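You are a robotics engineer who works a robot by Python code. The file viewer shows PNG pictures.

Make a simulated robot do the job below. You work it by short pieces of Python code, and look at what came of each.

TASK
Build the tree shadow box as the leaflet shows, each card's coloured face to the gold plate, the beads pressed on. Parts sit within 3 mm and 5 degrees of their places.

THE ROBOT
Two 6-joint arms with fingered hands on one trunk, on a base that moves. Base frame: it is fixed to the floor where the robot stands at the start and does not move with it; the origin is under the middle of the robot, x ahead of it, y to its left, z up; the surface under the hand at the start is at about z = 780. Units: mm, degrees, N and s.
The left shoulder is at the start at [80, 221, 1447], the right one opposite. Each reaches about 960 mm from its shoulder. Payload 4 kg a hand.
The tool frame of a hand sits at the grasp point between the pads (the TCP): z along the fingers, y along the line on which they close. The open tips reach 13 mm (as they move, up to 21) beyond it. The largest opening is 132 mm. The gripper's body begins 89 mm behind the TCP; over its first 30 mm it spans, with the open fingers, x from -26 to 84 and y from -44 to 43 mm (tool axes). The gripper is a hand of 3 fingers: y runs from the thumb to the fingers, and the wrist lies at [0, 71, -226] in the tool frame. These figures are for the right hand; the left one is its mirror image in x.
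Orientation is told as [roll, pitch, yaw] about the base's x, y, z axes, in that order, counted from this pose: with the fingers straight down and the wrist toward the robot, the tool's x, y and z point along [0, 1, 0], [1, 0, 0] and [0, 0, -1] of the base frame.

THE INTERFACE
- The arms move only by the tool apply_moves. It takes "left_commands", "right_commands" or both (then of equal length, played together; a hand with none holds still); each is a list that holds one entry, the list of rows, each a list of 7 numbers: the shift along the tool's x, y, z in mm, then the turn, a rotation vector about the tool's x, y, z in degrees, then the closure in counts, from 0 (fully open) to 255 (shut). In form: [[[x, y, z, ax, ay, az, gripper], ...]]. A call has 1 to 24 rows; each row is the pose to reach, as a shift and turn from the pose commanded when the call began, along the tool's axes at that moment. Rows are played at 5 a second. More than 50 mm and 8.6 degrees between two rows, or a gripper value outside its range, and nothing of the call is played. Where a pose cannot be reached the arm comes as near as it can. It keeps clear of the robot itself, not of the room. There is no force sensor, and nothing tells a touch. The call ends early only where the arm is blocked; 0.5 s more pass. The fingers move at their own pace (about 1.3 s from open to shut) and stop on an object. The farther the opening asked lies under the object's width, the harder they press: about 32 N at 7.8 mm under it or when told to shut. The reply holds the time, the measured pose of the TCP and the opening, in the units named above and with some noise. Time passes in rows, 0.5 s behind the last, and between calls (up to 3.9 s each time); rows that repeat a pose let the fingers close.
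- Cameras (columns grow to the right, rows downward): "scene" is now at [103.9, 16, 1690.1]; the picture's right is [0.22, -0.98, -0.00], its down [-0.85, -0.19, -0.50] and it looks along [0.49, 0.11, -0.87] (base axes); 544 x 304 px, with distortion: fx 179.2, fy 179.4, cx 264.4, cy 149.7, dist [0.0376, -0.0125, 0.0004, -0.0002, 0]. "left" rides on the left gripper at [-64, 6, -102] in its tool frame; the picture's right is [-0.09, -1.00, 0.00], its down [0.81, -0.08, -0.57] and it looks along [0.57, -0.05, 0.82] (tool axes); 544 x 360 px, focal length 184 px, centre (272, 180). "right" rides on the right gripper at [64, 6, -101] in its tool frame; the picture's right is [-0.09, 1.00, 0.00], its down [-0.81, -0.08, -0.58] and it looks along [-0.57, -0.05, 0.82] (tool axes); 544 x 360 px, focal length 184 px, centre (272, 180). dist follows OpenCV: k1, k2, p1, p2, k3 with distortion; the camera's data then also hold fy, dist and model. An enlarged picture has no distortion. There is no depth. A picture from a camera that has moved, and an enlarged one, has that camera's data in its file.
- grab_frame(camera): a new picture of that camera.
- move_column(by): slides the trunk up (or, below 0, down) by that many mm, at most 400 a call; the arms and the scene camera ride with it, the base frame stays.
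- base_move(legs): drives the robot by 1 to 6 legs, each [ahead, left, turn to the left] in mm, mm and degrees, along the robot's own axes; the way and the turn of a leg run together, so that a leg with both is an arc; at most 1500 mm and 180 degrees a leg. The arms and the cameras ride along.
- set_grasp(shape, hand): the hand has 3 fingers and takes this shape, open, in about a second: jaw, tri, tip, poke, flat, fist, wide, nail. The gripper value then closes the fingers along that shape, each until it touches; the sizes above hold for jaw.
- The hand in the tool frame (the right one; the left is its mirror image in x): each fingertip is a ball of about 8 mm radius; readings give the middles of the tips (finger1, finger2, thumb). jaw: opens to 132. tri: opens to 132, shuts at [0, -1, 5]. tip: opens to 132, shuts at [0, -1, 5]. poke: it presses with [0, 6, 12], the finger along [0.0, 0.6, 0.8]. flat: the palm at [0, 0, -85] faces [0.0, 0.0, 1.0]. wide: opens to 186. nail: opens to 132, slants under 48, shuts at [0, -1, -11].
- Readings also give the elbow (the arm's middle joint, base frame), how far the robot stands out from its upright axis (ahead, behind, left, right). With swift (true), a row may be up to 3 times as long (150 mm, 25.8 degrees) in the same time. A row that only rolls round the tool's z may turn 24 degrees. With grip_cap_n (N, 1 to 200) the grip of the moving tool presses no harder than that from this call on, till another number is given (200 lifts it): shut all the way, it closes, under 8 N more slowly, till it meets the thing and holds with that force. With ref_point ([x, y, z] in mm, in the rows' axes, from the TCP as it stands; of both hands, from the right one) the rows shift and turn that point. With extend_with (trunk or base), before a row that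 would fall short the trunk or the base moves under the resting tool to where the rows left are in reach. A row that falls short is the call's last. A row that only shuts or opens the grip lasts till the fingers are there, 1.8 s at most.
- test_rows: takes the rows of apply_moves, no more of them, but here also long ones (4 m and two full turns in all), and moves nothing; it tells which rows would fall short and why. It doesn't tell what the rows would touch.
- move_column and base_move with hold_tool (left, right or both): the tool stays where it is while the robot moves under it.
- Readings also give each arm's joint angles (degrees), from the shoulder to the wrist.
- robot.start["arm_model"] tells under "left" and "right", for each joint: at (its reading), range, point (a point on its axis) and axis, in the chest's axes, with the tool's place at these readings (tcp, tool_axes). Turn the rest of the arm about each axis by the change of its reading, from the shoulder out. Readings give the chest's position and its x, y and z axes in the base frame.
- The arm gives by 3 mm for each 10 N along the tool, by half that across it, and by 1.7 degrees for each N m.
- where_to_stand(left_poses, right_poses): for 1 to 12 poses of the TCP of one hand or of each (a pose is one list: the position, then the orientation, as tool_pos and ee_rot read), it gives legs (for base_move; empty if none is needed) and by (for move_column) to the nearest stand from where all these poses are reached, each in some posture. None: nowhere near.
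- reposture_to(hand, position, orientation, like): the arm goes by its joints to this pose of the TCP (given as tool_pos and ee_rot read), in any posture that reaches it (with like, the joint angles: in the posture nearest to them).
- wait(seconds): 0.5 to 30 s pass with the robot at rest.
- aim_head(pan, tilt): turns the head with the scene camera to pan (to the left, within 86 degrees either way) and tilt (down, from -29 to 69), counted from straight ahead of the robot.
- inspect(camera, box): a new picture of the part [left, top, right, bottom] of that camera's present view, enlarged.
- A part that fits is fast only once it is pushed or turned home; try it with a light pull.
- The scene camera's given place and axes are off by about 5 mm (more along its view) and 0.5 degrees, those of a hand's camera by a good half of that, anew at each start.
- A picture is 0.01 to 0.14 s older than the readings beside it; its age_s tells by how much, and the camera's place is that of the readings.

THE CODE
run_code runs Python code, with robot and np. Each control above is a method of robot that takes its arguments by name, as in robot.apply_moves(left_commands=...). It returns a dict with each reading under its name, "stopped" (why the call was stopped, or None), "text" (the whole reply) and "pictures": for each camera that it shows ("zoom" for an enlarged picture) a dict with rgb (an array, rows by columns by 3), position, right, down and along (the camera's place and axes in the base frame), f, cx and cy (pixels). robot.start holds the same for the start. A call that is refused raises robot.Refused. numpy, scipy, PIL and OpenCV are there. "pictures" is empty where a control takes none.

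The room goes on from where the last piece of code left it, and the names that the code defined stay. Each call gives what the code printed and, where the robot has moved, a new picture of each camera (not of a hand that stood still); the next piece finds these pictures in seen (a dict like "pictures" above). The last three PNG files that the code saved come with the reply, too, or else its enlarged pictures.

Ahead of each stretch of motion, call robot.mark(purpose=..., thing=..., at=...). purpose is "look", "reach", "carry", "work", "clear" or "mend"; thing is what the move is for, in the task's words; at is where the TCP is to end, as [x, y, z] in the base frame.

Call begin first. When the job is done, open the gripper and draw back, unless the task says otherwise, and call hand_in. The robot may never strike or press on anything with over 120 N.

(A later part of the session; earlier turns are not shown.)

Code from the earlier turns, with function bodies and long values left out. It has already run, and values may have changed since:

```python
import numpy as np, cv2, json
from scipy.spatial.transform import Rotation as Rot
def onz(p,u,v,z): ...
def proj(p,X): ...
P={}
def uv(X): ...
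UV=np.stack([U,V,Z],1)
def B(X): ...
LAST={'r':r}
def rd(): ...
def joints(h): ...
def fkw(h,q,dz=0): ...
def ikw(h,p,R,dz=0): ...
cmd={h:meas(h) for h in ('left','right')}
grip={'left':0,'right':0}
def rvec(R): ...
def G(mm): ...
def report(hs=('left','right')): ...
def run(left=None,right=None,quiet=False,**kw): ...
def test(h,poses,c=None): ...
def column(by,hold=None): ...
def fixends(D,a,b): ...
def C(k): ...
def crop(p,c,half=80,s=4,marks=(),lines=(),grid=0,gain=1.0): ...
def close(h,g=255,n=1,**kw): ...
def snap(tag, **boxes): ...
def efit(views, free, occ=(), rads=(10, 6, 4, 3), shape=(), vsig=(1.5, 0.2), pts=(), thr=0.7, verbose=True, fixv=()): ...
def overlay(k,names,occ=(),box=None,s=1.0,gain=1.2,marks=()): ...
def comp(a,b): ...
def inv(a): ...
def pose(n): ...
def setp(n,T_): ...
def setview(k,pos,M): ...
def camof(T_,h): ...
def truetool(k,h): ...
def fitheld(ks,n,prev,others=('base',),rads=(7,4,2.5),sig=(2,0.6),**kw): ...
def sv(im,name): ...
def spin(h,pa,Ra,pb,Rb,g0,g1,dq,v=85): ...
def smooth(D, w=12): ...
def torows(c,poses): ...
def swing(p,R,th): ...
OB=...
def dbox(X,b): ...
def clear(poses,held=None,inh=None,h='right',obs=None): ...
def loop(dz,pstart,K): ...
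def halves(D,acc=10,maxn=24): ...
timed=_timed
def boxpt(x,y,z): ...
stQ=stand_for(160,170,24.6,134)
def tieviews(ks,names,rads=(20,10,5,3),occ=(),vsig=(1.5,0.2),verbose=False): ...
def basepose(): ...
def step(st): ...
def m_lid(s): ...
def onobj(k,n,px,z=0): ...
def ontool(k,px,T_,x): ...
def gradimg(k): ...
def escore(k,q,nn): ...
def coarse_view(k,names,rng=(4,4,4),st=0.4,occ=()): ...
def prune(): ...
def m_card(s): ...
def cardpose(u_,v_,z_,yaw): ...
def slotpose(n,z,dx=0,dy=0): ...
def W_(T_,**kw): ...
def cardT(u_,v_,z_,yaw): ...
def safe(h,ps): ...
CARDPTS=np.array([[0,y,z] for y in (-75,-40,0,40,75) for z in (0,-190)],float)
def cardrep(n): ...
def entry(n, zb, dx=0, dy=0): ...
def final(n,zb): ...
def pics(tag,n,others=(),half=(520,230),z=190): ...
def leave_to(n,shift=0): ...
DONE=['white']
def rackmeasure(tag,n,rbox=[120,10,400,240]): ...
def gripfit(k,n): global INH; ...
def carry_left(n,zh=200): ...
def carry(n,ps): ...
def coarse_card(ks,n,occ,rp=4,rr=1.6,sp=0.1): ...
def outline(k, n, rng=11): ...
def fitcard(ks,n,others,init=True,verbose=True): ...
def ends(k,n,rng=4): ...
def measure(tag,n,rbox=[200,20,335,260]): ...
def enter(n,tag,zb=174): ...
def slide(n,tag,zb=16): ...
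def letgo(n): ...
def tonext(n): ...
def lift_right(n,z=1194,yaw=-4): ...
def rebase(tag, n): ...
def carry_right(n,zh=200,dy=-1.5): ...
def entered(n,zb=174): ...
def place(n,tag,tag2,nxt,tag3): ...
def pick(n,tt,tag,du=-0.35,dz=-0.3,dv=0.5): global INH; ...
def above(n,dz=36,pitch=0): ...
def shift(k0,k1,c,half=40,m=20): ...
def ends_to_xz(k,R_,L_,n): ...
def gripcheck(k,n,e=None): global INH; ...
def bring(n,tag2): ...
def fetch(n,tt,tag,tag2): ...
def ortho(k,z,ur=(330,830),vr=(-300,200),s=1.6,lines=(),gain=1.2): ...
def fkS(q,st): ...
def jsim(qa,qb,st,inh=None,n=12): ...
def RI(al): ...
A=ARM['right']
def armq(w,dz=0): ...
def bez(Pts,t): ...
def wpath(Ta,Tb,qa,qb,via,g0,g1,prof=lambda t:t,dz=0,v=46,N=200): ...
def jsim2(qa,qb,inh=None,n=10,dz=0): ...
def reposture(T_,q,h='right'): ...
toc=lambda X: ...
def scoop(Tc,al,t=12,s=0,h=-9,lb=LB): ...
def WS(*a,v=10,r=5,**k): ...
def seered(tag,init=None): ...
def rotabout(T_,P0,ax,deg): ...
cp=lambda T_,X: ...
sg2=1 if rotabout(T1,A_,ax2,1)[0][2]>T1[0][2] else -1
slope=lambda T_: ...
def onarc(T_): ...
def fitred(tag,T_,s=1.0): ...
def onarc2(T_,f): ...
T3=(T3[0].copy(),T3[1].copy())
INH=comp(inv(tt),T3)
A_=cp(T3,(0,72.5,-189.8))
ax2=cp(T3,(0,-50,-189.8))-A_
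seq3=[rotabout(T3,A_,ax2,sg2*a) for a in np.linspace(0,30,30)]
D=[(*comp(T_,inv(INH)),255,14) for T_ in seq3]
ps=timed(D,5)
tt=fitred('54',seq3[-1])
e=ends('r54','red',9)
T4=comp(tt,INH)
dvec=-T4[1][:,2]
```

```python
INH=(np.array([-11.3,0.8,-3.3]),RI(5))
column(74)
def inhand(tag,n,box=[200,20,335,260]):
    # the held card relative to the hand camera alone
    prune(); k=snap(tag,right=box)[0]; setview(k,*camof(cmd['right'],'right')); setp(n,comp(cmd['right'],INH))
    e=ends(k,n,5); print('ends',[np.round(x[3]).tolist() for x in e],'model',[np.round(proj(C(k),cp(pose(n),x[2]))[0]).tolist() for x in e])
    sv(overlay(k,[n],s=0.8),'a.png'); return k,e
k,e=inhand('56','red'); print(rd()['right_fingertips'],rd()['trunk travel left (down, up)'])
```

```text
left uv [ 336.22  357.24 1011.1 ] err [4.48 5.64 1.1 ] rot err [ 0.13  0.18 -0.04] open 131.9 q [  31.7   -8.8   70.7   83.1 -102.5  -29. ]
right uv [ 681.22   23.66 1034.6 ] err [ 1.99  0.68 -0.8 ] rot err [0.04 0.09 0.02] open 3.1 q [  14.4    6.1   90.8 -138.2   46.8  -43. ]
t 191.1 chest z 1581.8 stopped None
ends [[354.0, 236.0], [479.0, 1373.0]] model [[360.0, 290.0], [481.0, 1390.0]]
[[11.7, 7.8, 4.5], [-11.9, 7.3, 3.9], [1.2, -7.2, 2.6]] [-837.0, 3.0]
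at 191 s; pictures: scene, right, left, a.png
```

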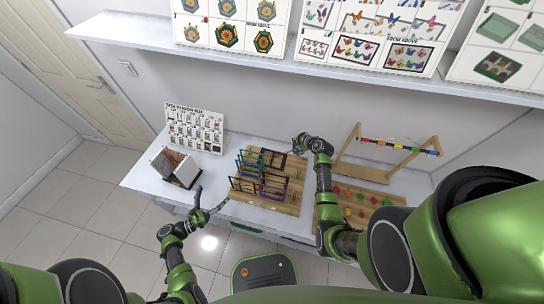

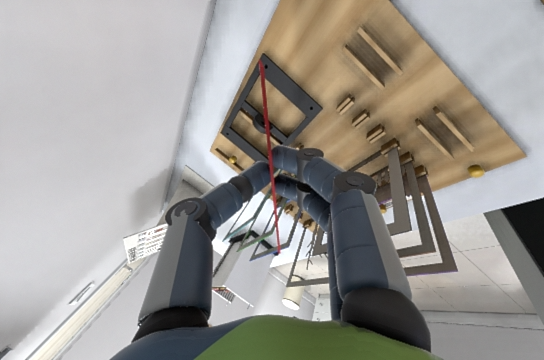

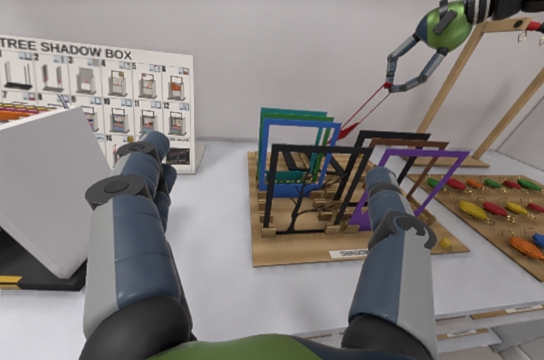

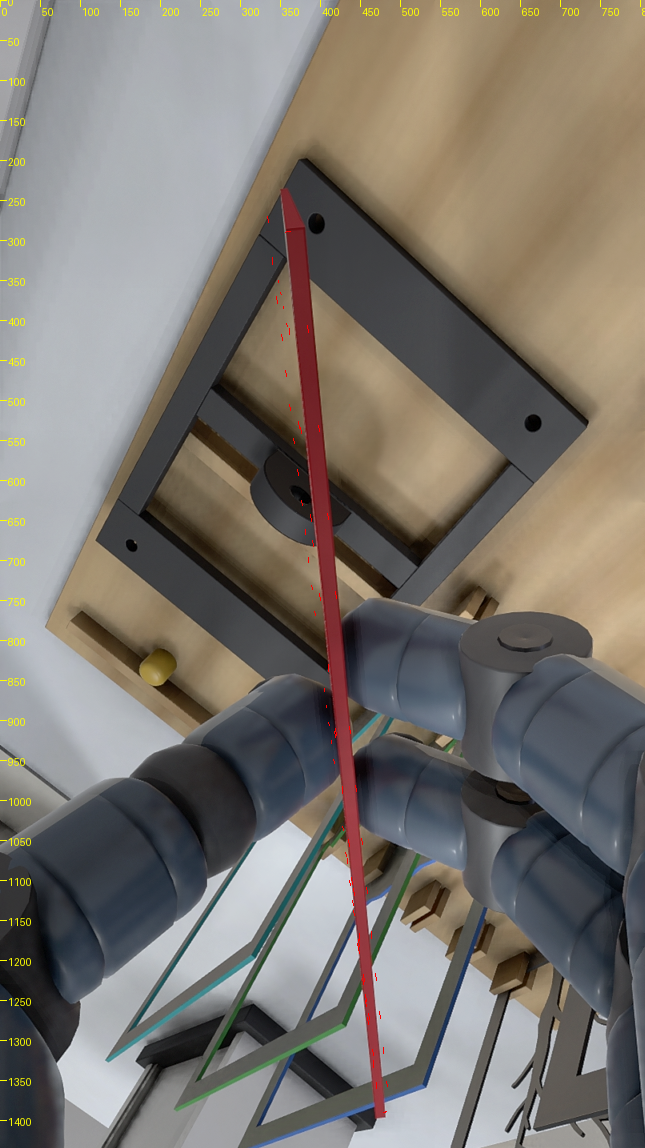

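```python
INH=(np.array([-11.2,0.9,-3.6]),RI(4.5)); INHv=(np.array([-11.2,0.9,-3.6]),RI(7))
qn=joints('right'); T2_=comp(cardT(520,130,1208,-6),inv(INHv)); q2=ikw('right',*T2_)[0][0]; print(np.round(q2))
OB2=dict(cardsR=([452,15,780],[534,170,977]),cardsL=([452,185,780],[642,339,977]),board=([345,-700,780],[830,360,843]),stand=([715,-600,780],[830,-225,1220]),wall=OB['wall'],shelf=OB['shelf'],bracket=OB['bracket'])
for w1,j in (((410,-140,1230),(-115,35,-66)),((390,-130,1200),(-105,25,-76))):
    q1=np.r_[armq(B(w1)),j]; print('X1',np.round(q1)); o=jsim2(qn,q1,INH,4); clear(o,CARDPTS,INH,obs=OB2); o=jsim2(q1,q2,INH,10); clear(o,CARDPTS,INH,obs=OB2)
```

```text
[ -17.   17.  115.  -25. -108. -145.]
X1 [  19.  -20.  119. -115.   35.  -66.]
0.00 tcp [ 682   25 1035] wrist [ 576  -87 1215] z-axis [ 0.24  0.31 -0.92] bot [[680, 155, 876], [779, 43, 864]]
0.25 tcp [ 657   16 1046] wrist [ 535 -103 1211] z-axis [ 0.33  0.35 -0.88] bot [[670, 153, 894], [769, 41, 886]]
0.50 tcp [ 631    6 1064] wrist [ 494 -117 1212] z-axis [ 0.41  0.38 -0.83] bot [[659, 149, 919], [757, 35, 916]]
0.75 tcp [ 604   -5 1087] wrist [ 452 -129 1219] z-axis [ 0.49  0.39 -0.78] bot [[648, 142, 951], [743, 26, 951]]
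1.00 tcp [ 577  -17 1116] wrist [ 410 -139 1230] z-axis [ 0.56  0.4  -0.72] bot [[638, 132, 988], [728, 13, 993]]
{'cardsR': (93, 2), 'cardsL': (39, 2), 'board': (21, 0), 'stand': (131, 1), 'wall': (116, 0)}
0.00 tcp [ 577  -17 1116] wrist [ 410 -139 1230] z-axis [ 0.56  0.4  -0.72] bot [[638, 132, 988], [728, 13, 993]]
0.10 tcp [ 631  -14 1178] wrist [ 430 -120 1245] z-axis [ 0.74  0.37 -0.56] bot [[734, 135, 1081], [806, 4, 1089]]
0.20 tcp [ 669  -21 1229] wrist [ 448  -98 1261] z-axis [ 0.86  0.3  -0.42] bot [[806, 117, 1162], [855, -24, 1164]]
0.30 tcp [ 696  -32 1263] wrist [ 463  -74 1279] z-axis [ 0.91  0.19 -0.36] bot [[856, 87, 1216], [881, -60, 1203]]
0.40 tcp [ 711  -41 1275] wrist [ 476  -48 1298] z-axis [ 0.92  0.08 -0.38] bot [[886, 57, 1233], [888, -90, 1205]]
0.50 tcp [ 715  -39 1269] wrist [ 485  -20 1318] z-axis [ 0.88  0.01 -0.48] bot [[896, 41, 1214], [876, -102, 1175]]
0.60 tcp [ 706  -23 1249] wrist [ 490    8 1340] z-axis [ 0.78 -0.02 -0.63] bot [[881, 48, 1168], [843, -90, 1125]]
0.70 tcp [ 682    7 1225] wrist [ 492   37 1363] z-axis [ 0.62 -0.   -0.78] bot [[836, 79, 1110], [787, -57, 1071]]
0.80 tcp [ 642   46 1206] wrist [ 491   66 1386] z-axis [ 0.4   0.03 -0.91] bot [[758, 127, 1057], [707, -12, 1029]]
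0.90 tcp [ 586   87 1197] wrist [ 485   95 1411] z-axis [ 0.15  0.05 -0.99] bot [[649, 175, 1023], [609, 31, 1010]]
1.00 tcp [ 519  119 1204] wrist [ 477  123 1437] z-axis [-0.12  0.01 -0.99] bot [[520, 205, 1018], [504, 56, 1018]]
{'cardsR': (41, 10), 'cardsL': (41, 10), 'board': (145, 0), 'stand': (129, 4), 'wall': (0, 5), 'shelf': (113, 5), 'bracket': (79, 5)}
X1 [  16.  -23.  116. -105.   25.  -76.]
0.00 tcp [ 682   25 1035] wrist [ 576  -87 1215] z-axis [ 0.24  0.31 -0.92] bot [[680, 155, 876], [779, 43, 864]]
0.25 tcp [ 655   23 1042] wrist [ 530  -99 1202] z-axis [ 0.35  0.36 -0.86] bot [[671, 163, 892], [771, 50, 885]]
0.50 tcp [ 627   15 1056] wrist [ 483 -110 1195] z-axis [ 0.44  0.4  -0.8 ] bot [[663, 162, 917], [760, 47, 913]]
0.75 tcp [ 599    2 1074] wrist [ 436 -120 1194] z-axis [ 0.54  0.4  -0.74] bot [[655, 152, 946], [745, 32, 946]]
1.00 tcp [ 570  -17 1096] wrist [ 390 -129 1200] z-axis [ 0.62  0.38 -0.69] bot [[647, 132, 978], [727, 6, 980]]
{'cardsR': (78, 2), 'cardsL': (31, 2), 'board': (21, 0), 'stand': (134, 0), 'wall': (116, 0)}
0.00 tcp [ 570  -17 1096] wrist [ 390 -129 1200] z-axis [ 0.62  0.38 -0.69] bot [[647, 132, 978], [727, 6, 980]]
0.10 tcp [ 621  -23 1147] wrist [ 413 -111 1217] z-axis [ 0.76  0.32 -0.57] bot [[736, 119, 1052], [795, -19, 1055]]
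0.20 tcp [ 659  -33 1188] wrist [ 434  -89 1235] z-axis [ 0.85  0.22 -0.48] bot [[802, 93, 1112], [838, -52, 1108]]
0.30 tcp [ 683  -42 1213] wrist [ 452  -66 1255] z-axis [ 0.88  0.12 -0.46] bot [[846, 65, 1148], [858, -84, 1133]]
0.40 tcp [ 696  -46 1223] wrist [ 466  -41 1277] z-axis [ 0.86  0.03 -0.5 ] bot [[869, 43, 1156], [860, -105, 1130]]
0.50 tcp [ 698  -38 1220] wrist [ 477  -14 1301] z-axis [ 0.8  -0.02 -0.6 ] bot [[871, 37, 1139], [843, -107, 1106]]
0.60 tcp [ 688  -19 1209] wrist [ 484   14 1326] z-axis [ 0.69 -0.03 -0.72] bot [[850, 51, 1104], [808, -89, 1070]]
0.70 tcp [ 664   12 1197] wrist [ 488   42 1352] z-axis [ 0.54 -0.01 -0.84] bot [[803, 84, 1064], [753, -54, 1034]]
0.80 tcp [ 627   50 1189] wrist [ 488   69 1379] z-axis [ 0.34  0.02 -0.94] bot [[730, 130, 1030], [681, -10, 1009]]
0.90 tcp [ 577   88 1190] wrist [ 484   97 1408] z-axis [ 0.11  0.04 -0.99] bot [[633, 175, 1013], [595, 30, 1003]]
1.00 tcp [ 519  119 1204] wrist [ 477  123 1437] z-axis [-0.12  0.01 -0.99] bot [[520, 205, 1018], [504, 56, 1018]]
{'cardsR': (41, 10), 'cardsL': (37, 9), 'board': (134, 0), 'stand': (118, 5), 'wall': (24, 5), 'shelf': (133, 10), 'bracket': (126, 5)}
at 191 s; pictures: none, as the robot has not moved
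```

```python
import io,contextlib
def jposes(qa,qb,n=20): return [(*fkw('right',np.array(qa)*(1-t)+np.array(qb)*t),255) for t in np.linspace(0,1,n+1)]
for w1 in ((380,-130,1260),(380,-110,1300),(360,-120,1280)):
  for j in ((-40,-25,-135),(-30,-45,-143),(-30,-60,-142)):
    q1=np.r_[armq(B(w1)),j]; p,R=fkw('right',q1); print(w1,np.round(q1).astype(int),np.round(uv(p)),np.round(A.margin(q1).min()),end=' '); clear(jposes(qn,q1),CARDPTS,INH,obs=OB2)
```

```text
(380, -130, 1260) [  16  -24  127  -40  -25 -135] [ 586. -146. 1145.] 20.0 {'cardsR': (107, 0), 'cardsL': (48, 0), 'board': (21, 0), 'stand': (9, 20), 'wall': (20, 9)}
(380, -130, 1260) [  16  -24  127  -30  -45 -143] [ 532. -162. 1082.] 20.0 {'cardsR': (107, 0), 'cardsL': (48, 0), 'board': (21, 0), 'stand': (0, 16), 'wall': (4, 8)}
(380, -130, 1260) [  16  -24  127  -30  -60 -142] [ 483. -178. 1053.] 20.0 {'cardsR': (107, 0), 'cardsL': (48, 0), 'board': (21, 0), 'stand': (0, 13), 'wall': (0, 6)}
(380, -110, 1300) [  11  -23  133  -40  -25 -135] [ 599. -105. 1212.] 14.0 {'cardsR': (107, 0), 'cardsL': (48, 0), 'board': (21, 0), 'stand': (66, 20), 'wall': (15, 9), 'bracket': (126, 9)}
(380, -110, 1300) [  11  -23  133  -30  -45 -143] [ 556. -124. 1142.] 14.0 {'cardsR': (107, 0), 'cardsL': (48, 0), 'board': (21, 0), 'stand': (30, 18), 'wall': (0, 8), 'bracket': (125, 7)}
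(380, -110, 1300) [  11  -23  133  -30  -60 -142] [ 512. -143. 1107.] 14.0 {'cardsR': (107, 0), 'cardsL': (48, 0), 'board': (21, 0), 'stand': (0, 16), 'wall': (0, 6), 'bracket': (126, 7)}
(360, -120, 1280) [  13  -27  132  -40  -25 -135] [ 571. -122. 1173.] 15.0 {'cardsR': (107, 0), 'cardsL': (48, 0), 'board': (21, 0), 'stand': (43, 20), 'wall': (30, 8), 'bracket': (148, 8)}
(360, -120, 1280) [  13  -27  132  -30  -45 -143] [ 521. -141. 1108.] 15.0 {'cardsR': (107, 0), 'cardsL': (48, 0), 'board': (21, 0), 'stand': (12, 17), 'wall': (13, 7), 'bracket': (144, 7)}
(360, -120, 1280) [  13  -27  132  -30  -60 -142] [ 475. -160. 1077.] 15.0 {'cardsR': (107, 0), 'cardsL': (48, 0), 'board': (21, 0), 'stand': (0, 14), 'wall': (3, 7), 'bracket': (145, 6)}
at 191 s; pictures: none, as the robot has not moved
```

```python
q1=np.r_[armq(B((400,-110,1235))),(-100,15,-80)]; q1b=np.r_[armq(B((400,-80,1275))),(-55,-16,-120)]
X1=fkw('right',q1); X1b=fkw('right',q1b); print(np.round(q1),np.round(q1b),A.margin(q1).min(),A.margin(q1b).min())
D1,_=wpath(cmd['right'],X1,qn,q1,[(500,-120,1250)],255,255,v=40); D1=fixends(D1,cmd['right'],X1); ps1=timed(D1,9); print(len(ps1)); clear(ps1,CARDPTS,INH,obs=OB2); test('right',ps1)
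o=jsim2(q1,q1b,INH,4); clear(o,CARDPTS,INH,obs=OB2)
T2_=comp(cardT(505,150,1210,-6),inv(INHv)); q2=ikw('right',*T2_)[0][0]; print(np.round(q2))
D2,_=wpath(X1b,T2_,q1b,q2,[(410,-20,1390),(440,60,1440)],255,255,v=44); D2=fixends(D2,X1b,T2_); ps2=timed(D2,10); print(len(ps2)); clear(ps2,CARDPTS,INH,obs=OB2)
for p,R,g in ps2[::2]: T_=comp((p,R),INH); print(np.round(uv(p)),np.round(uv(cp(T_,(0,75,-190)))),np.round(uv(cp(T_,(0,-75,-190)))),np.round(ikw('right',p,R)[0][0]))
```

```text
[  12.  -21.  121. -100.   15.  -80.] [   6.  -19.  126.  -55.  -16. -120.] 26.45812855885316 21.2939520048663
11
{'cardsR': (107, 0), 'cardsL': (49, 0), 'board': (25, 0), 'stand': (127, 4), 'wall': (71, 5)}
every row is in reach
right fingertips at the last pose, as now bent (base frame): [[586.0, -170.0, 1163.0], [581.0, -146.0, 1163.0], [591.0, -156.0, 1176.0]]
0.00 tcp [ 603   -8 1171] wrist [ 400 -110 1235] z-axis [ 0.75  0.36 -0.55] bot [[710, 141, 1077], [779, 7, 1083]]
0.25 tcp [ 617  -17 1200] wrist [ 401 -102 1245] z-axis [ 0.82  0.32 -0.48] bot [[743, 126, 1123], [798, -14, 1124]]
0.50 tcp [ 625  -29 1216] wrist [ 401  -95 1255] z-axis [ 0.85  0.27 -0.45] bot [[766, 105, 1149], [807, -39, 1142]]
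0.75 tcp [ 628  -39 1221] wrist [ 401  -87 1265] z-axis [ 0.86  0.21 -0.47] bot [[777, 85, 1153], [806, -62, 1139]]
1.00 tcp [ 625  -44 1214] wrist [ 400  -80 1275] z-axis [ 0.83  0.18 -0.53] bot [[776, 73, 1138], [795, -74, 1118]]
{'cardsL': (129, 0), 'stand': (145, 3), 'wall': (88, 2)}
[ -21.   18.  115.  -27. -109. -143.]
15
{'cardsR': (43, 12), 'cardsL': (43, 14), 'stand': (146, 0), 'wall': (99, 1), 'shelf': (118, 5), 'bracket': (136, 5)}
[ 626.  -42. 1218.] [ 778.   74. 1143.] [ 795.  -74. 1122.] [   5.  -19.  126.  -55.  -17. -120.]
[ 631.  -28. 1252.] [ 787.   84. 1180.] [ 795.  -63. 1149.] [   1.  -15.  130.  -51.  -28. -123.]
[ 631.   20. 1278.] [ 779.  132. 1189.] [ 772.  -11. 1144.] [  -7.   -4.  132.  -44.  -52. -129.]
[ 613.   70. 1262.] [ 734.  183. 1142.] [ 717.   41. 1097.] [ -12.    4.  129.  -38.  -71. -133.]
[ 581.  105. 1239.] [ 665.  216. 1087.] [ 643.   71. 1055.] [ -16.   10.  124.  -34.  -86. -137.]
[ 542.  127. 1218.] [ 583.  229. 1044.] [ 563.   81. 1028.] [ -19.   15.  119.  -30.  -98. -140.]
[ 514.  137. 1209.] [ 525.  227. 1025.] [ 508.   78. 1021.] [ -20.   17.  116.  -28. -106. -142.]
[ 504.  139. 1206.] [ 505.  225. 1020.] [ 489.   76. 1020.] [ -21.   18.  115.  -27. -109. -143.]
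at 191 s; pictures: scene
```

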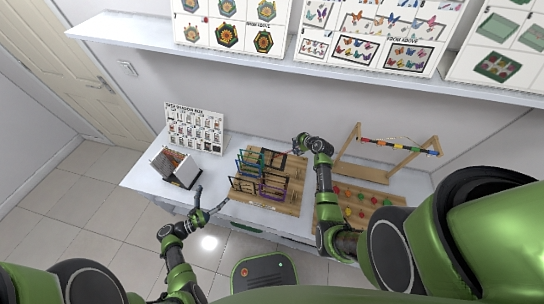

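```python
q1=np.r_[armq(B((415,-115,1180))),(-100,15,-80)]; q1b=np.r_[armq(B((415,-85,1215))),(-55,-16,-120)]
X1=fkw('right',q1); X1b=fkw('right',q1b)
D1,_=wpath(cmd['right'],X1,qn,q1,[(480,-125,1205)],255,255,v=34,prof=lambda t:t**1.5); D1=fixends(D1,cmd['right'],X1); ps1=timed(D1,8); print(len(ps1)); clear(ps1,CARDPTS,INH,obs=OB2); safe('right',ps1)
o=jsim2(q1,q1b,INH,2); clear(o,CARDPTS,INH,obs=OB2)
r=run(right=ps1); print('out of reach' in r['text'])
k,e=inhand('57','red'); print(rd()['right_fingertips'])
```

```text
10
{'cardsR': (87, 3), 'cardsL': (44, 2), 'board': (22, 0), 'stand': (129, 2), 'wall': (121, 6)}
0.00 tcp [ 609  -21 1083] wrist [ 415 -114 1180] z-axis [ 0.67  0.32 -0.66] bot [[706, 121, 971], [771, -14, 971]]
0.50 tcp [ 633  -43 1122] wrist [ 416 -100 1197] z-axis [ 0.78  0.22 -0.59] bot [[766, 82, 1028], [801, -64, 1021]]
1.00 tcp [ 628  -61 1116] wrist [ 415  -85 1215] z-axis [ 0.74  0.12 -0.67] bot [[769, 46, 1011], [779, -103, 996]]
{'cardsR': (93, 0), 'cardsL': (90, 0), 'board': (127, 0), 'stand': (122, 2), 'wall': (94, 1)}
right uv [ 611.53  -20.98 1083.3 ] err [ 2.05  0.15 -0.04] rot err [-0.07  0.18  0.19] open 3.1 q [ 14.  -18.2 109.1 -99.3  15.1 -80.7]
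t 193.7 chest z 1582.2 stopped None
False
ends [[361.0, 288.0], [480.0, 1373.0]] model [[361.0, 288.0], [482.0, 1391.0]]
[[11.7, 7.8, 4.5], [-11.9, 7.3, 3.9], [1.2, -7.2, 2.6]]
at 194 s; pictures: scene, right, a.png
```

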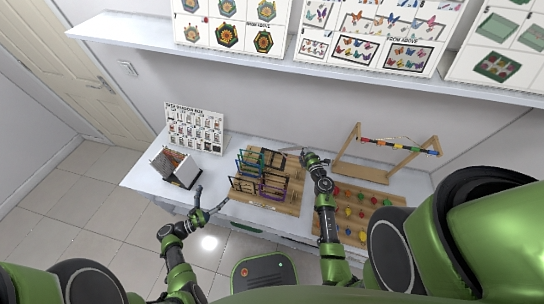

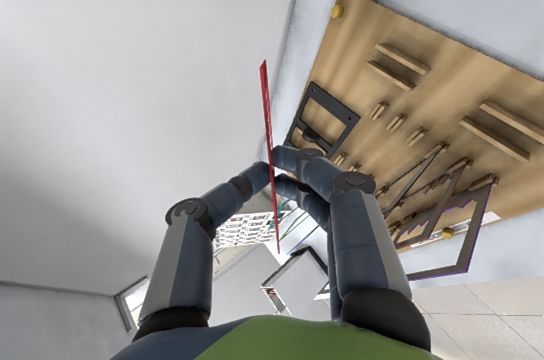

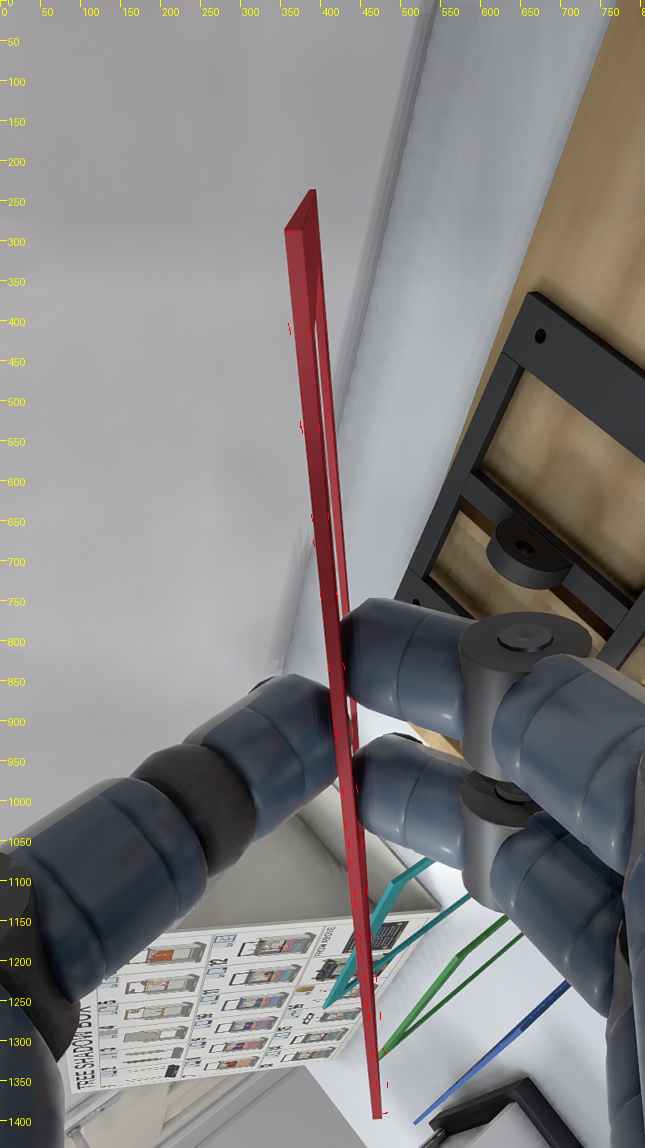

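```python
def holding():
    f=np.array(rd()['right_fingertips']); gap=f[:2,1].mean()-f[2,1]; assert 9<gap<20,('card gone?',f); return gap
r=reposture(X1b,q1b); print(holding())
qn=joints('right'); assert qn[4]<-8
T2_=comp(cardT(505,150,1210,-6),inv(INHv)); q2=ikw('right',*T2_)[0][0]
D2,_=wpath(X1b,T2_,q1b,q2,[(415,-30,1360),(440,60,1440)],255,255,v=42); D2=fixends(D2,X1b,T2_); ps2=timed(D2,10); print(len(ps2)); clear(ps2,CARDPTS,INH,obs=OB2); safe('right',ps2)
r=run(right=ps2); print('out of reach' in r['text'],holding())
INH=INHv; k,e=inhand('58','red')
```

```text
Traceback (most recent call last):
  File "code139", line 3, in <module>
    r=reposture(X1b,q1b); print(holding())
  File "code123", line 2, in reposture
    r=robot.reposture_to(hand=h,position=[float(x) for x in T_[0]],orientation=[float(x) for x in R2rpy(T_[1])],like=[float(x) for x in np.insert(q,2,0.0)]); LAST['r']=r
Refused: it found no way there; nothing moved
at 194 s; pictures: scene
```

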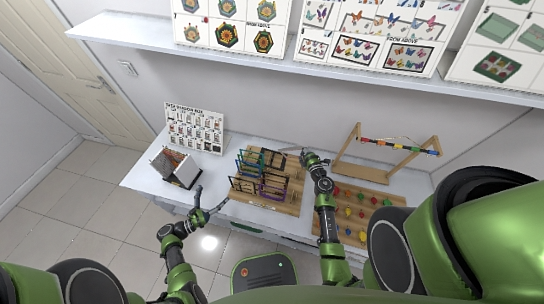

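```python
qn=joints('right'); print(qn)
CAND=[]
for w1 in ((400,-70,1260),(400,-40,1330),(420,0,1390)):
  for j in ((-45,-35,-130),(-35,-60,-138),(-28,-85,-142)):
    q_=np.r_[armq(B(w1)),j]; T_=fkw('right',q_); print(w1,np.round(q_).astype(int),np.round(uv(T_[0])),np.round(A.margin(q_).min()),end=' '); clear(jposes(qn,q_),CARDPTS,INH,obs=OB2); CAND.append(q_)
for T_ in (X1b,fkw('right',CAND[4])):
    print(robot.test_rows(right_commands=[torows(cmd['right'],[(T_[0],T_[1],255)])])['text'])
```

```text
[ 14.  -18.2 109.1 -99.3  15.1 -80.7]
(400, -70, 1260) [   3  -19  123  -45  -35 -130] [ 597.  -71. 1130.] 24.0 {'cardsR': (93, 0), 'cardsL': (92, 0), 'board': (128, 0), 'stand': (93, 18), 'wall': (90, 6)}
(400, -70, 1260) [   3  -19  123  -35  -60 -138] [ 524. -105. 1062.] 24.0 {'cardsR': (92, 20), 'cardsL': (92, 0), 'board': (43, 20), 'stand': (29, 14), 'wall': (92, 4)}
(400, -70, 1260) [   3  -19  123  -28  -85 -142] [ 425. -120. 1030.] 24.0 {'cardsR': (69, 20), 'cardsL': (92, 0), 'board': (0, 18), 'stand': (1, 10), 'wall': (93, 4)}
(400, -40, 1330) [  -3  -14  131  -45  -35 -130] [ 618.   -9. 1245.] 16.0 {'cardsR': (93, 0), 'cardsL': (92, 0), 'board': (128, 0), 'stand': (145, 10), 'wall': (70, 8)}
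(400, -40, 1330) [  -3  -14  131  -35  -60 -138] [ 565.  -43. 1160.] 16.0 {'cardsR': (93, 0), 'cardsL': (92, 0), 'board': (128, 0), 'stand': (89, 13), 'wall': (75, 6)}
(400, -40, 1330) [  -3  -14  131  -28  -85 -142] [ 476.  -63. 1107.] 16.0 {'cardsR': (2, 20), 'cardsL': (92, 0), 'board': (78, 20), 'stand': (35, 12), 'wall': (80, 4)}
(420, 0, 1390) [  -7   -3  132  -45  -35 -130] [ 646.   56. 1349.] 15.0 {'cardsR': (93, 0), 'cardsL': (92, 0), 'board': (128, 0), 'wall': (38, 11), 'shelf': (59, 20), 'bracket': (67, 19)}
(420, 0, 1390) [  -7   -3  132  -35  -60 -138] [ 611.   28. 1254.] 15.0 {'cardsR': (93, 0), 'cardsL': (92, 0), 'board': (128, 0), 'stand': (131, 9), 'wall': (48, 8), 'shelf': (132, 17), 'bracket': (136, 13)}
(420, 0, 1390) [  -7   -3  132  -28  -85 -142] [ 535.    7. 1184.] 15.0 {'cardsR': (57, 20), 'cardsL': (88, 20), 'board': (128, 0), 'stand': (86, 11), 'wall': (56, 8)}
right hand would fall short: row 1 (row 1: the arm can't take that pose from this posture; short by 33.0 mm and 13.0 degrees; another posture of the arm reaches the last pose; with extend_with the robot looks for a place from which the rows are in reach)
right fingertips at the last pose, as now bent (base frame): [[591.0, -225.0, 1107.0], [596.0, -202.0, 1110.0], [602.0, -216.0, 1120.0]]
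right hand would fall short: row 1 (row 1: joint 4 at its end (1 is at the shoulder); short by 70.0 mm and 31.0 degrees; another posture of the arm reaches the last pose; with extend_with the robot looks for a place from which the rows are in reach)
right fingertips at the last pose, as now bent (base frame): [[529.0, -190.0, 1153.0], [539.0, -168.0, 1156.0], [545.0, -185.0, 1162.0]]
at 194 s; pictures: scene
```

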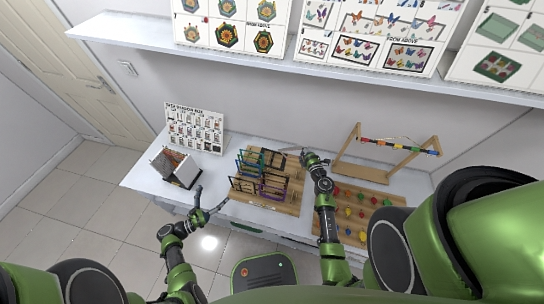

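```python
done_=False
for i in (4,3,0,8):
    q1b=CAND[i]; X1b=fkw('right',q1b)
    try:
        r=reposture(X1b,q1b); done_=True; print('went to',i); break
    except robot.Refused as ex: print(i,ex)
if done_: print(holding()); k,e=inhand('58','red')
```

```text
4 it found no way there; nothing moved
3 it found no way there; nothing moved
0 it found no way there; nothing moved
8 it found no way there; nothing moved
at 194 s; pictures: scene
```

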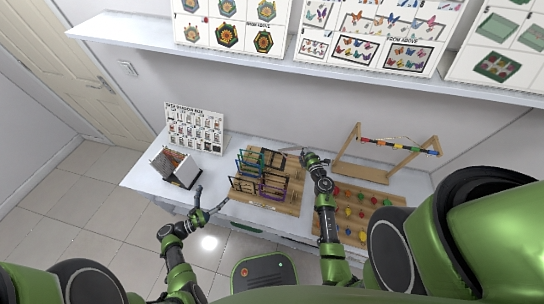

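```python
qn=joints('right'); F0=fkw('right',qn)
def about_j6(qn,vals):
    F0=fkw('right',qn); out=[]
    for v_ in vals:
        q=qn.copy(); q[4]=v_; out.append((*comp(cmd['right'],comp(inv(F0),fkw('right',q))),grip['right']))
    return out
psx=about_j6(qn,[12.5,6,-2,-10,-16,-19]); clear(psx,CARDPTS,INH,obs=OB2)
rows=[[0.,0.,0.]+r_[3:] for r_ in torows(cmd['right'],psx)]; print(rows,A.wt)
print(robot.test_rows(right_commands=[torows(cmd['right'],psx)])['text'][:200])
r=robot.apply_moves(right_commands=[rows],ref_point=[float(x) for x in A.wt]); LAST['r']=r
short='out of reach' in r['text']; print(short,[l for l in r['text'].split('\n') if 'reach' in l])
if not short: cmd['right']=psx[-1][:2]
report(('right',)); print(holding())
```

```text
{'cardsR': (97, 0), 'cardsL': (108, 0), 'board': (130, 0), 'stand': (0, 5), 'wall': (89, 5)}
[[0.0, 0.0, 0.0, 0.42, 1.966, 1.649, 255.0], [0.0, 0.0, 0.0, 1.47, 6.88, 5.772, 255.0], [0.0, 0.0, 0.0, 2.762, 12.928, 10.846, 255.0], [0.0, 0.0, 0.0, 4.054, 18.976, 15.921, 255.0], [0.0, 0.0, 0.0, 5.023, 23.513, 19.726, 255.0], [0.0, 0.0, 0.0, 5.508, 25.781, 21.629, 255.0]] [  -0.02   70.67 -225.67]
every row is in reach
right fingertips at the last pose, as now bent (base frame): [[577.0, -309.0, 1096.0], [587.0, -287.0, 1097.0], [589.0, -301.0, 1109.0]]
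False []
right uv [ 638.   -144.99 1104.  ] err [ 1.31 -0.21 -0.03] rot err [-0.02  0.27  0.22] open 3.0 q [ 14.2 -18.3 109.3 -98.4 -18.8 -81.6]
t 195.5 chest z 1582.2 stopped None
14.75
at 196 s; pictures: scene, right
```

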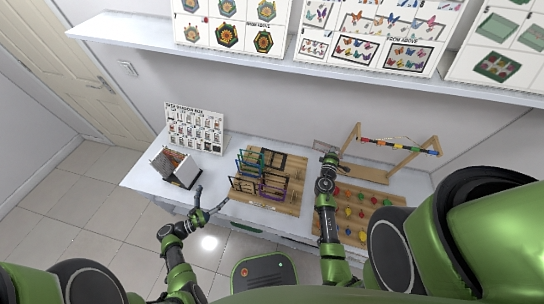

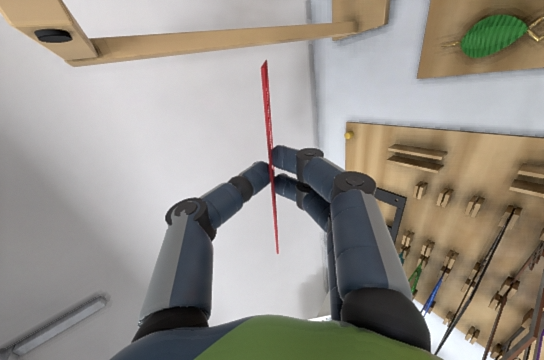

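```python
prune(); ks=snap('59',right=[150,0,400,120],scene=[300,115,450,200]); T_=comp(cmd['right'],INH); print(uv(cp(T_,(0,-75,-190))),uv(cp(T_,(0,-75,0))))
sv(crop(P['r59'],(750,360),(750,360),1.0,grid=100),'a.png'); sv(crop(P['s59'],(450,255),(450,255),1.8,grid=50),'b.png')
c=C('s59'); c0=C('s47')
for nm,px in dict(cornerFL=(1133/1.9,478/1.9),cornerBL=(1141/1.9,328/1.9),cornerFR=(1810/1.9,620/1.9)).items():
    X=onz(c0,*px,795); print(nm,np.round(uv(X)),np.round(proj(c,X)[0]*1.8))
qn=joints('right'); T2_=comp(cardT(505,150,1210,-6),inv(INHv)); q2=ikw('right',*T2_)[0][0]
D2,_=wpath(cmd['right'],T2_,qn,q2,[(400,0,1260),(420,70,1440)],255,255,v=42,prof=lambda t:t**1.3); D2=fixends(D2,cmd['right'],T2_); ps2=timed(D2,10); print(len(ps2)); clear(ps2[2:],CARDPTS,INH,obs=OB2); test('right',ps2)
for p,R,g in ps2: T_=comp((p,R),INH); print(np.round(uv(p)),np.round(uv(cp(T_,(0,75,-190)))),np.round(uv(cp(T_,(0,-75,-190)))),np.round(ikw('right',p,R)[0][0]))
```

```text
[ 784.71 -228.77 1004.88] [ 624.33 -207.48 1104.5 ]
cornerFL [ 727. -241.  795.] [341. 621.]
cornerBL [ 828. -241.  795.] [350. 482.]
cornerFR [ 729. -584.  795.] [951. 751.]
19
{'cardsR': (43, 14), 'cardsL': (43, 15), 'stand': (39, 0), 'wall': (74, 3), 'shelf': (128, 7), 'bracket': (135, 5)}
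every row is in reach
right fingertips at the last pose, as now bent (base frame): [[513.0, 1.0, 1204.0], [522.0, 23.0, 1204.0], [531.0, 7.0, 1204.0]]
[ 637. -140. 1107.] [ 806.  -74. 1011.] [ 786. -223. 1009.] [ 13. -19. 110. -99. -20. -81.]
[ 638. -129. 1116.] [ 807.  -59. 1023.] [ 789. -208. 1019.] [ 11. -19. 111. -98. -20. -82.]
[ 638. -110. 1133.] [ 809.  -37. 1045.] [ 794. -186. 1039.] [  8. -18. 112. -97. -22. -83.]
[ 639.  -87. 1158.] [ 812.   -9. 1079.] [ 799. -158. 1068.] [  4. -18. 115. -94. -26. -86.]
[ 640.  -61. 1191.] [ 816.   18. 1122.] [ 802. -130. 1102.] [ -0. -16. 118. -89. -31. -90.]
[ 641.  -37. 1225.] [ 820.   43. 1163.] [ 802. -103. 1132.] [ -5. -13. 121. -83. -39. -95.]
[ 641.  -10. 1253.] [ 820.   68. 1191.] [ 795.  -73. 1147.] [ -10.   -8.  124.  -75.  -49. -102.]
[ 638.   15. 1263.] [ 813.   94. 1190.] [ 779.  -43. 1139.] [ -13.   -4.  125.  -67.  -58. -108.]
[ 631.   39. 1263.] [ 797.  121. 1173.] [ 757.  -13. 1120.] [ -15.    1.  125.  -61.  -66. -114.]
[ 621.   61. 1257.] [ 773.  148. 1150.] [ 729.   14. 1099.] [ -17.    4.  124.  -55.  -73. -119.]
[ 609.   81. 1249.] [ 743.  172. 1124.] [ 698.   37. 1079.] [ -18.    7.  123.  -50.  -80. -123.]
[ 594.   97. 1241.] [ 709.  193. 1100.] [ 664.   55. 1062.] [ -18.   10.  122.  -45.  -85. -127.]
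[ 577.  111. 1232.] [ 671.  208. 1078.] [ 629.   68. 1047.] [ -19.   12.  121.  -41.  -91. -130.]
[ 559.  122. 1224.] [ 630.  219. 1058.] [ 593.   76. 1035.] [ -20.   14.  119.  -37.  -96. -134.]
[ 541.  130. 1217.] [ 588.  226. 1042.] [ 557.   80. 1027.] [ -20.   16.  118.  -33. -100. -137.]
[ 525.  135. 1212.] [ 552.  228. 1031.] [ 527.   80. 1023.] [ -20.   17.  116.  -30. -104. -139.]
[ 514.  137. 1209.] [ 526.  227. 1024.] [ 506.   78. 1021.] [ -21.   17.  115.  -28. -107. -141.]
[ 507.  138. 1207.] [ 510.  226. 1021.] [ 493.   77. 1020.] [ -21.   18.  115.  -27. -108. -142.]
[ 504.  139. 1206.] [ 505.  225. 1020.] [ 489.   76. 1020.] [ -21.   18.  114.  -27. -109. -143.]
at 196 s; pictures: scene, a.png, b.png
```

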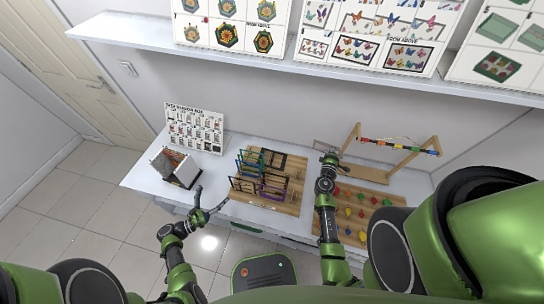

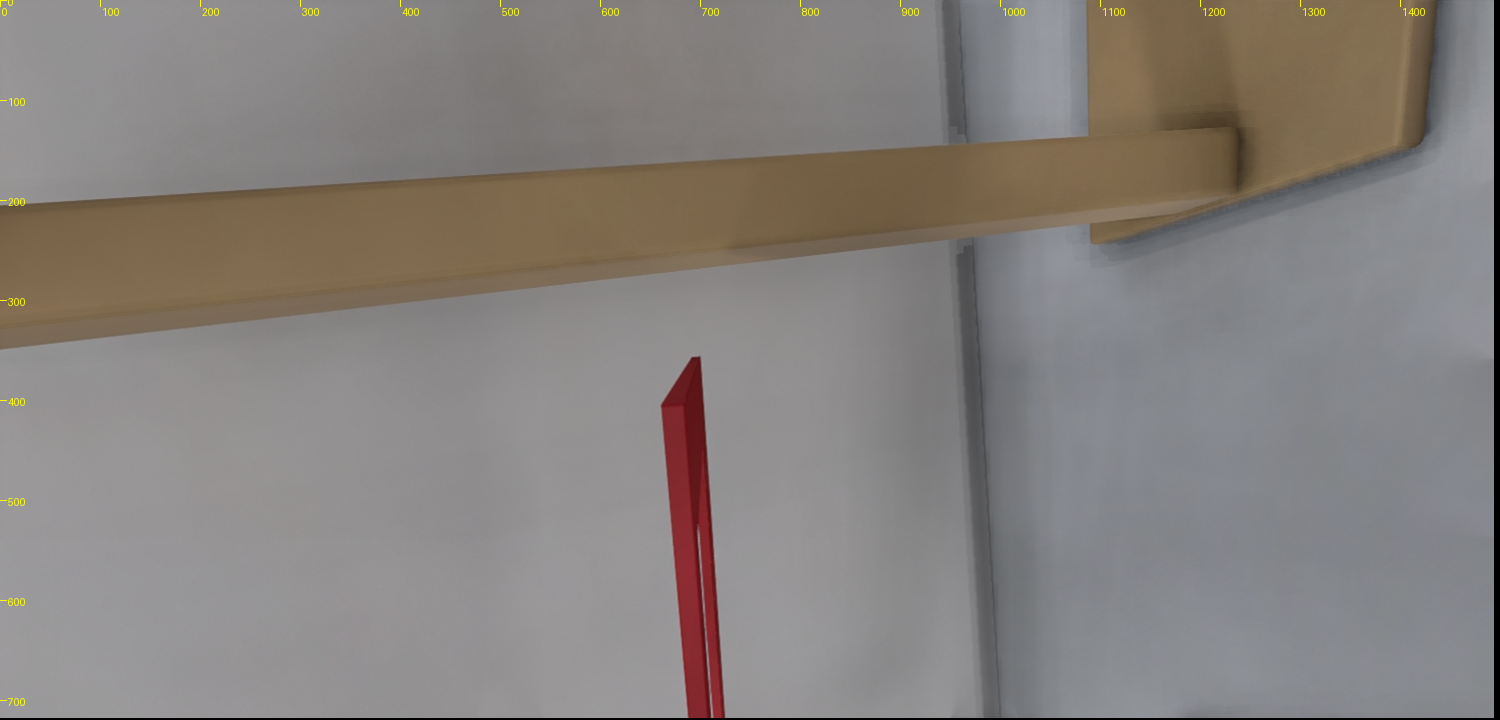

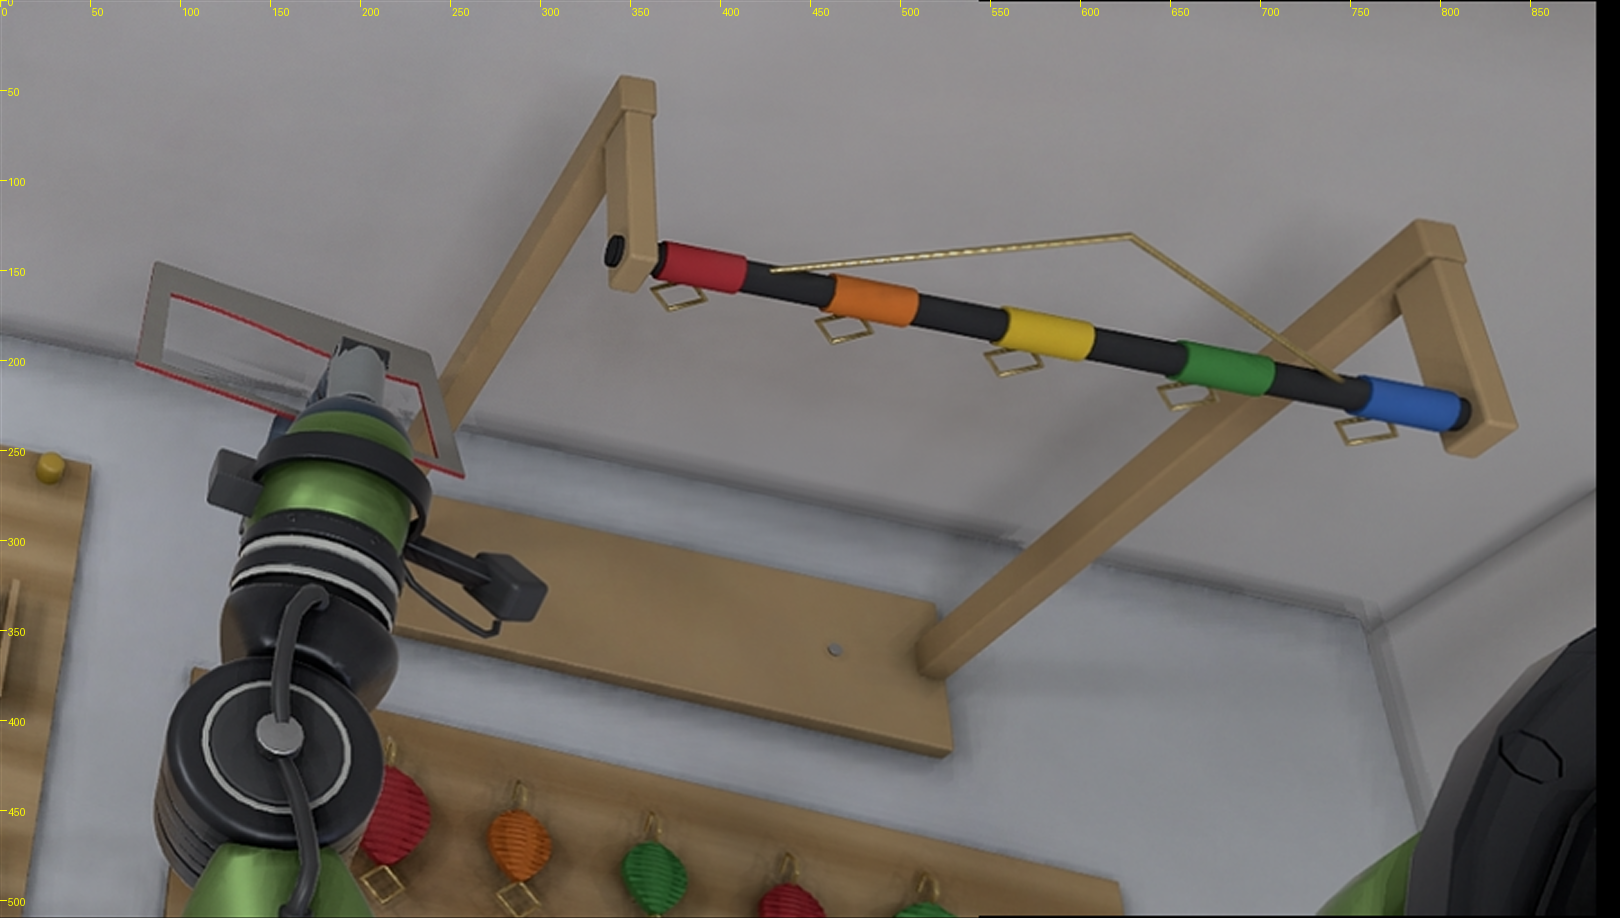

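```python
robot.mark(purpose='carry',thing='red card',at=[float(x) for x in comp(final('red',16),inv(INHv))[0]])
r=run(right=ps2); assert 'out of reach' not in r['text']; print(holding()); INH=INHv
step(stQ); print(holding())
k,e=inhand('60','red')
```

```text
right uv [ 506.7  139.6 1207.9] err [2.42 0.78 1.58] rot err [ 0.2  -0.02  0.18] open 3.0 q [ -20.4   18.   114.6  -26.4 -108.3 -142.7]
t 200.4 chest z 1581.7 stopped None
14.0
stand [ -9.9 345.4  24.7] None t 202.4
right uv [ 502.38  480.53 1207.4 ] err [ 1.04 -3.49  1.08] rot err [-0.   0.   0.2] open 3.0 q [ -20.2   17.8  115.   -26.3 -108.3 -142.8]
t 202.4 chest z 1581.7 stopped None
14.0
ends [[367.0, 344.0], [480.0, 1373.0]] model [[361.0, 288.0], [482.0, 1391.0]]
at 202 s; pictures: scene, right, left, a.png
```

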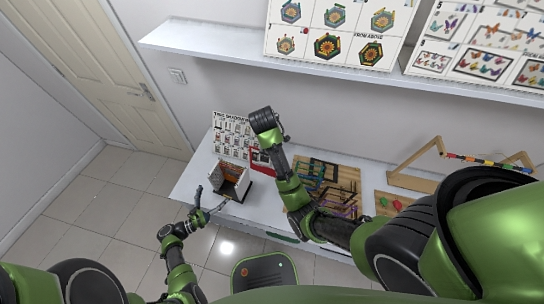

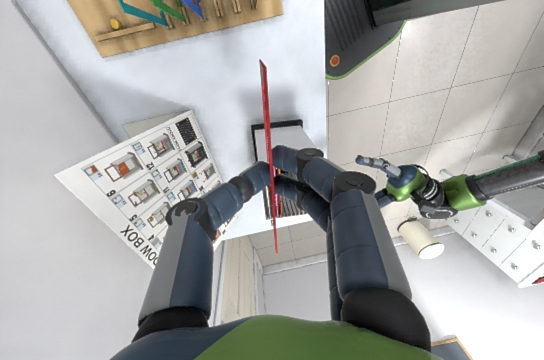

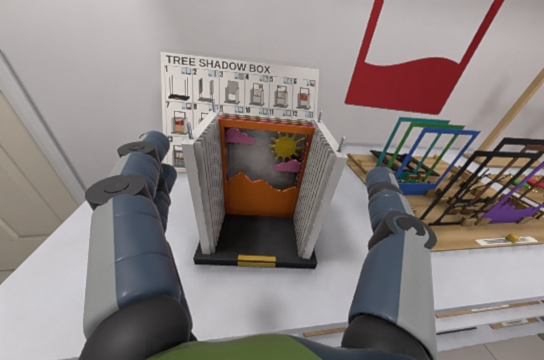

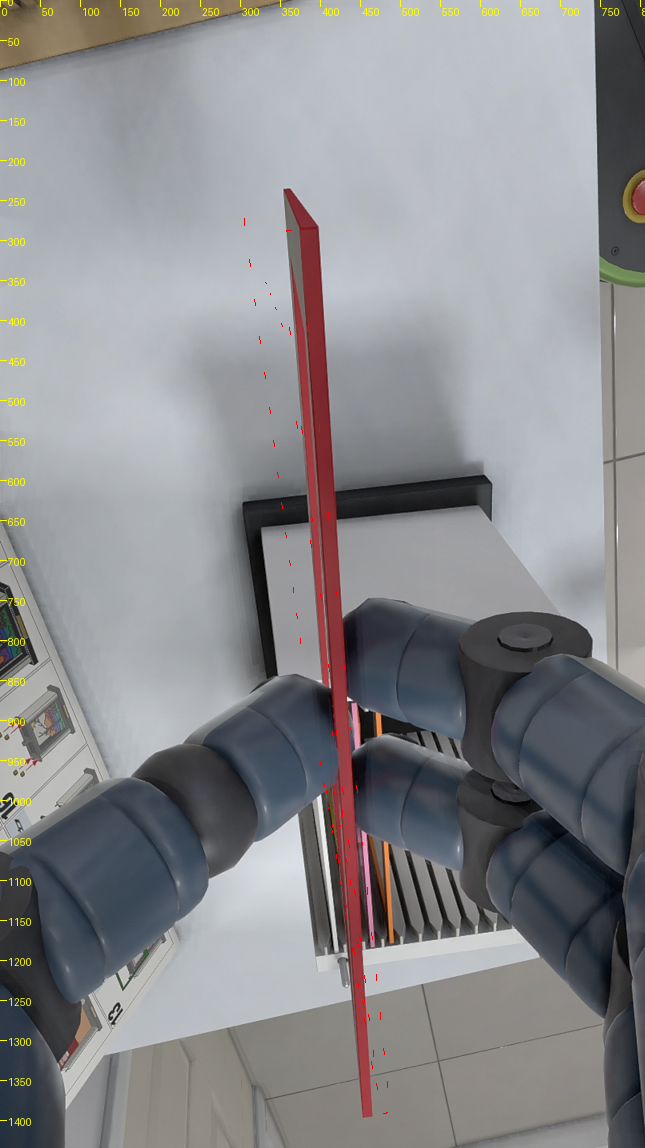

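```python
efit({k:['red']},{'red':([2,2,2],[1,5,3])},pts=[(k,'red',(0,-74.9,0),(386,285)),(k,'red',(0,74.9,0),(459,1395)),(k,'red',(0,-74.9,-186),(358,237))]*2,rads=(4,3),fixv=[k])
INH=comp(inv(cmd['right']),pose('red')); print(INH[0],Rot.from_matrix(INH[1]).as_euler('xyz',degrees=True))
kl=snap('60',left=[150,0,530,290])[0]; print(coarse_view(kl,['base','wL','wR'],occ=DONE,rng=(7,7,5),st=0.6)); tieviews([kl],['base','wL','wR'],occ=DONE,rads=(8,4,3),vsig=(3,0.3))
tieviews([k],['base','wL','wR'],occ=DONE+['red'],rads=(20,10,5,3),vsig=(3,0.3),verbose=True); tt=truetool(k,'right'); print('tool',UV.T@(tt[0]-cmd['right'][0]),UV.T@rvec(tt[1]@cmd['right'][1].T))
setp('red',comp(tt,INH)); sv(overlay(kl,['red','wR'],s=0.8),'a.png'); sv(overlay(k,['red','wR','wL','base'],s=0.8),'b.png')
```

```text
r60/red n=78 in=73 med=0.38
pts [[-0.4, -1.2], [-0.1, 0.6], [0.3, -0.0], [-0.4, -1.2], [-0.1, 0.6], [0.3, -0.0]]
r60 [ 2.14  2.68  2.41 -0.09 -0.08  0.13]
red [ 502.84  495.04 1209.33] [ 0.65  2.97 -8.27] sd [0.02 0.03 0.08 0.04 0.02 0.02]
[-11.12   0.05  -3.03] [-179.08    4.03  -87.82]
(array([-1. ,  0.2,  1. ]), 0.68, 0.26)
r60/base n=19 in=16 med=0.24 | r60/wL n=56 in=53 med=0.18 | r60/wR n=40 in=36 med=0.22
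r60 [-0.49 -1.91 -1.72 -0.24  0.16 -0.04]
tool [ 1.04 -6.15  0.74] [0.21 0.06 0.25]
at 202 s; pictures: a.png, b.png
```

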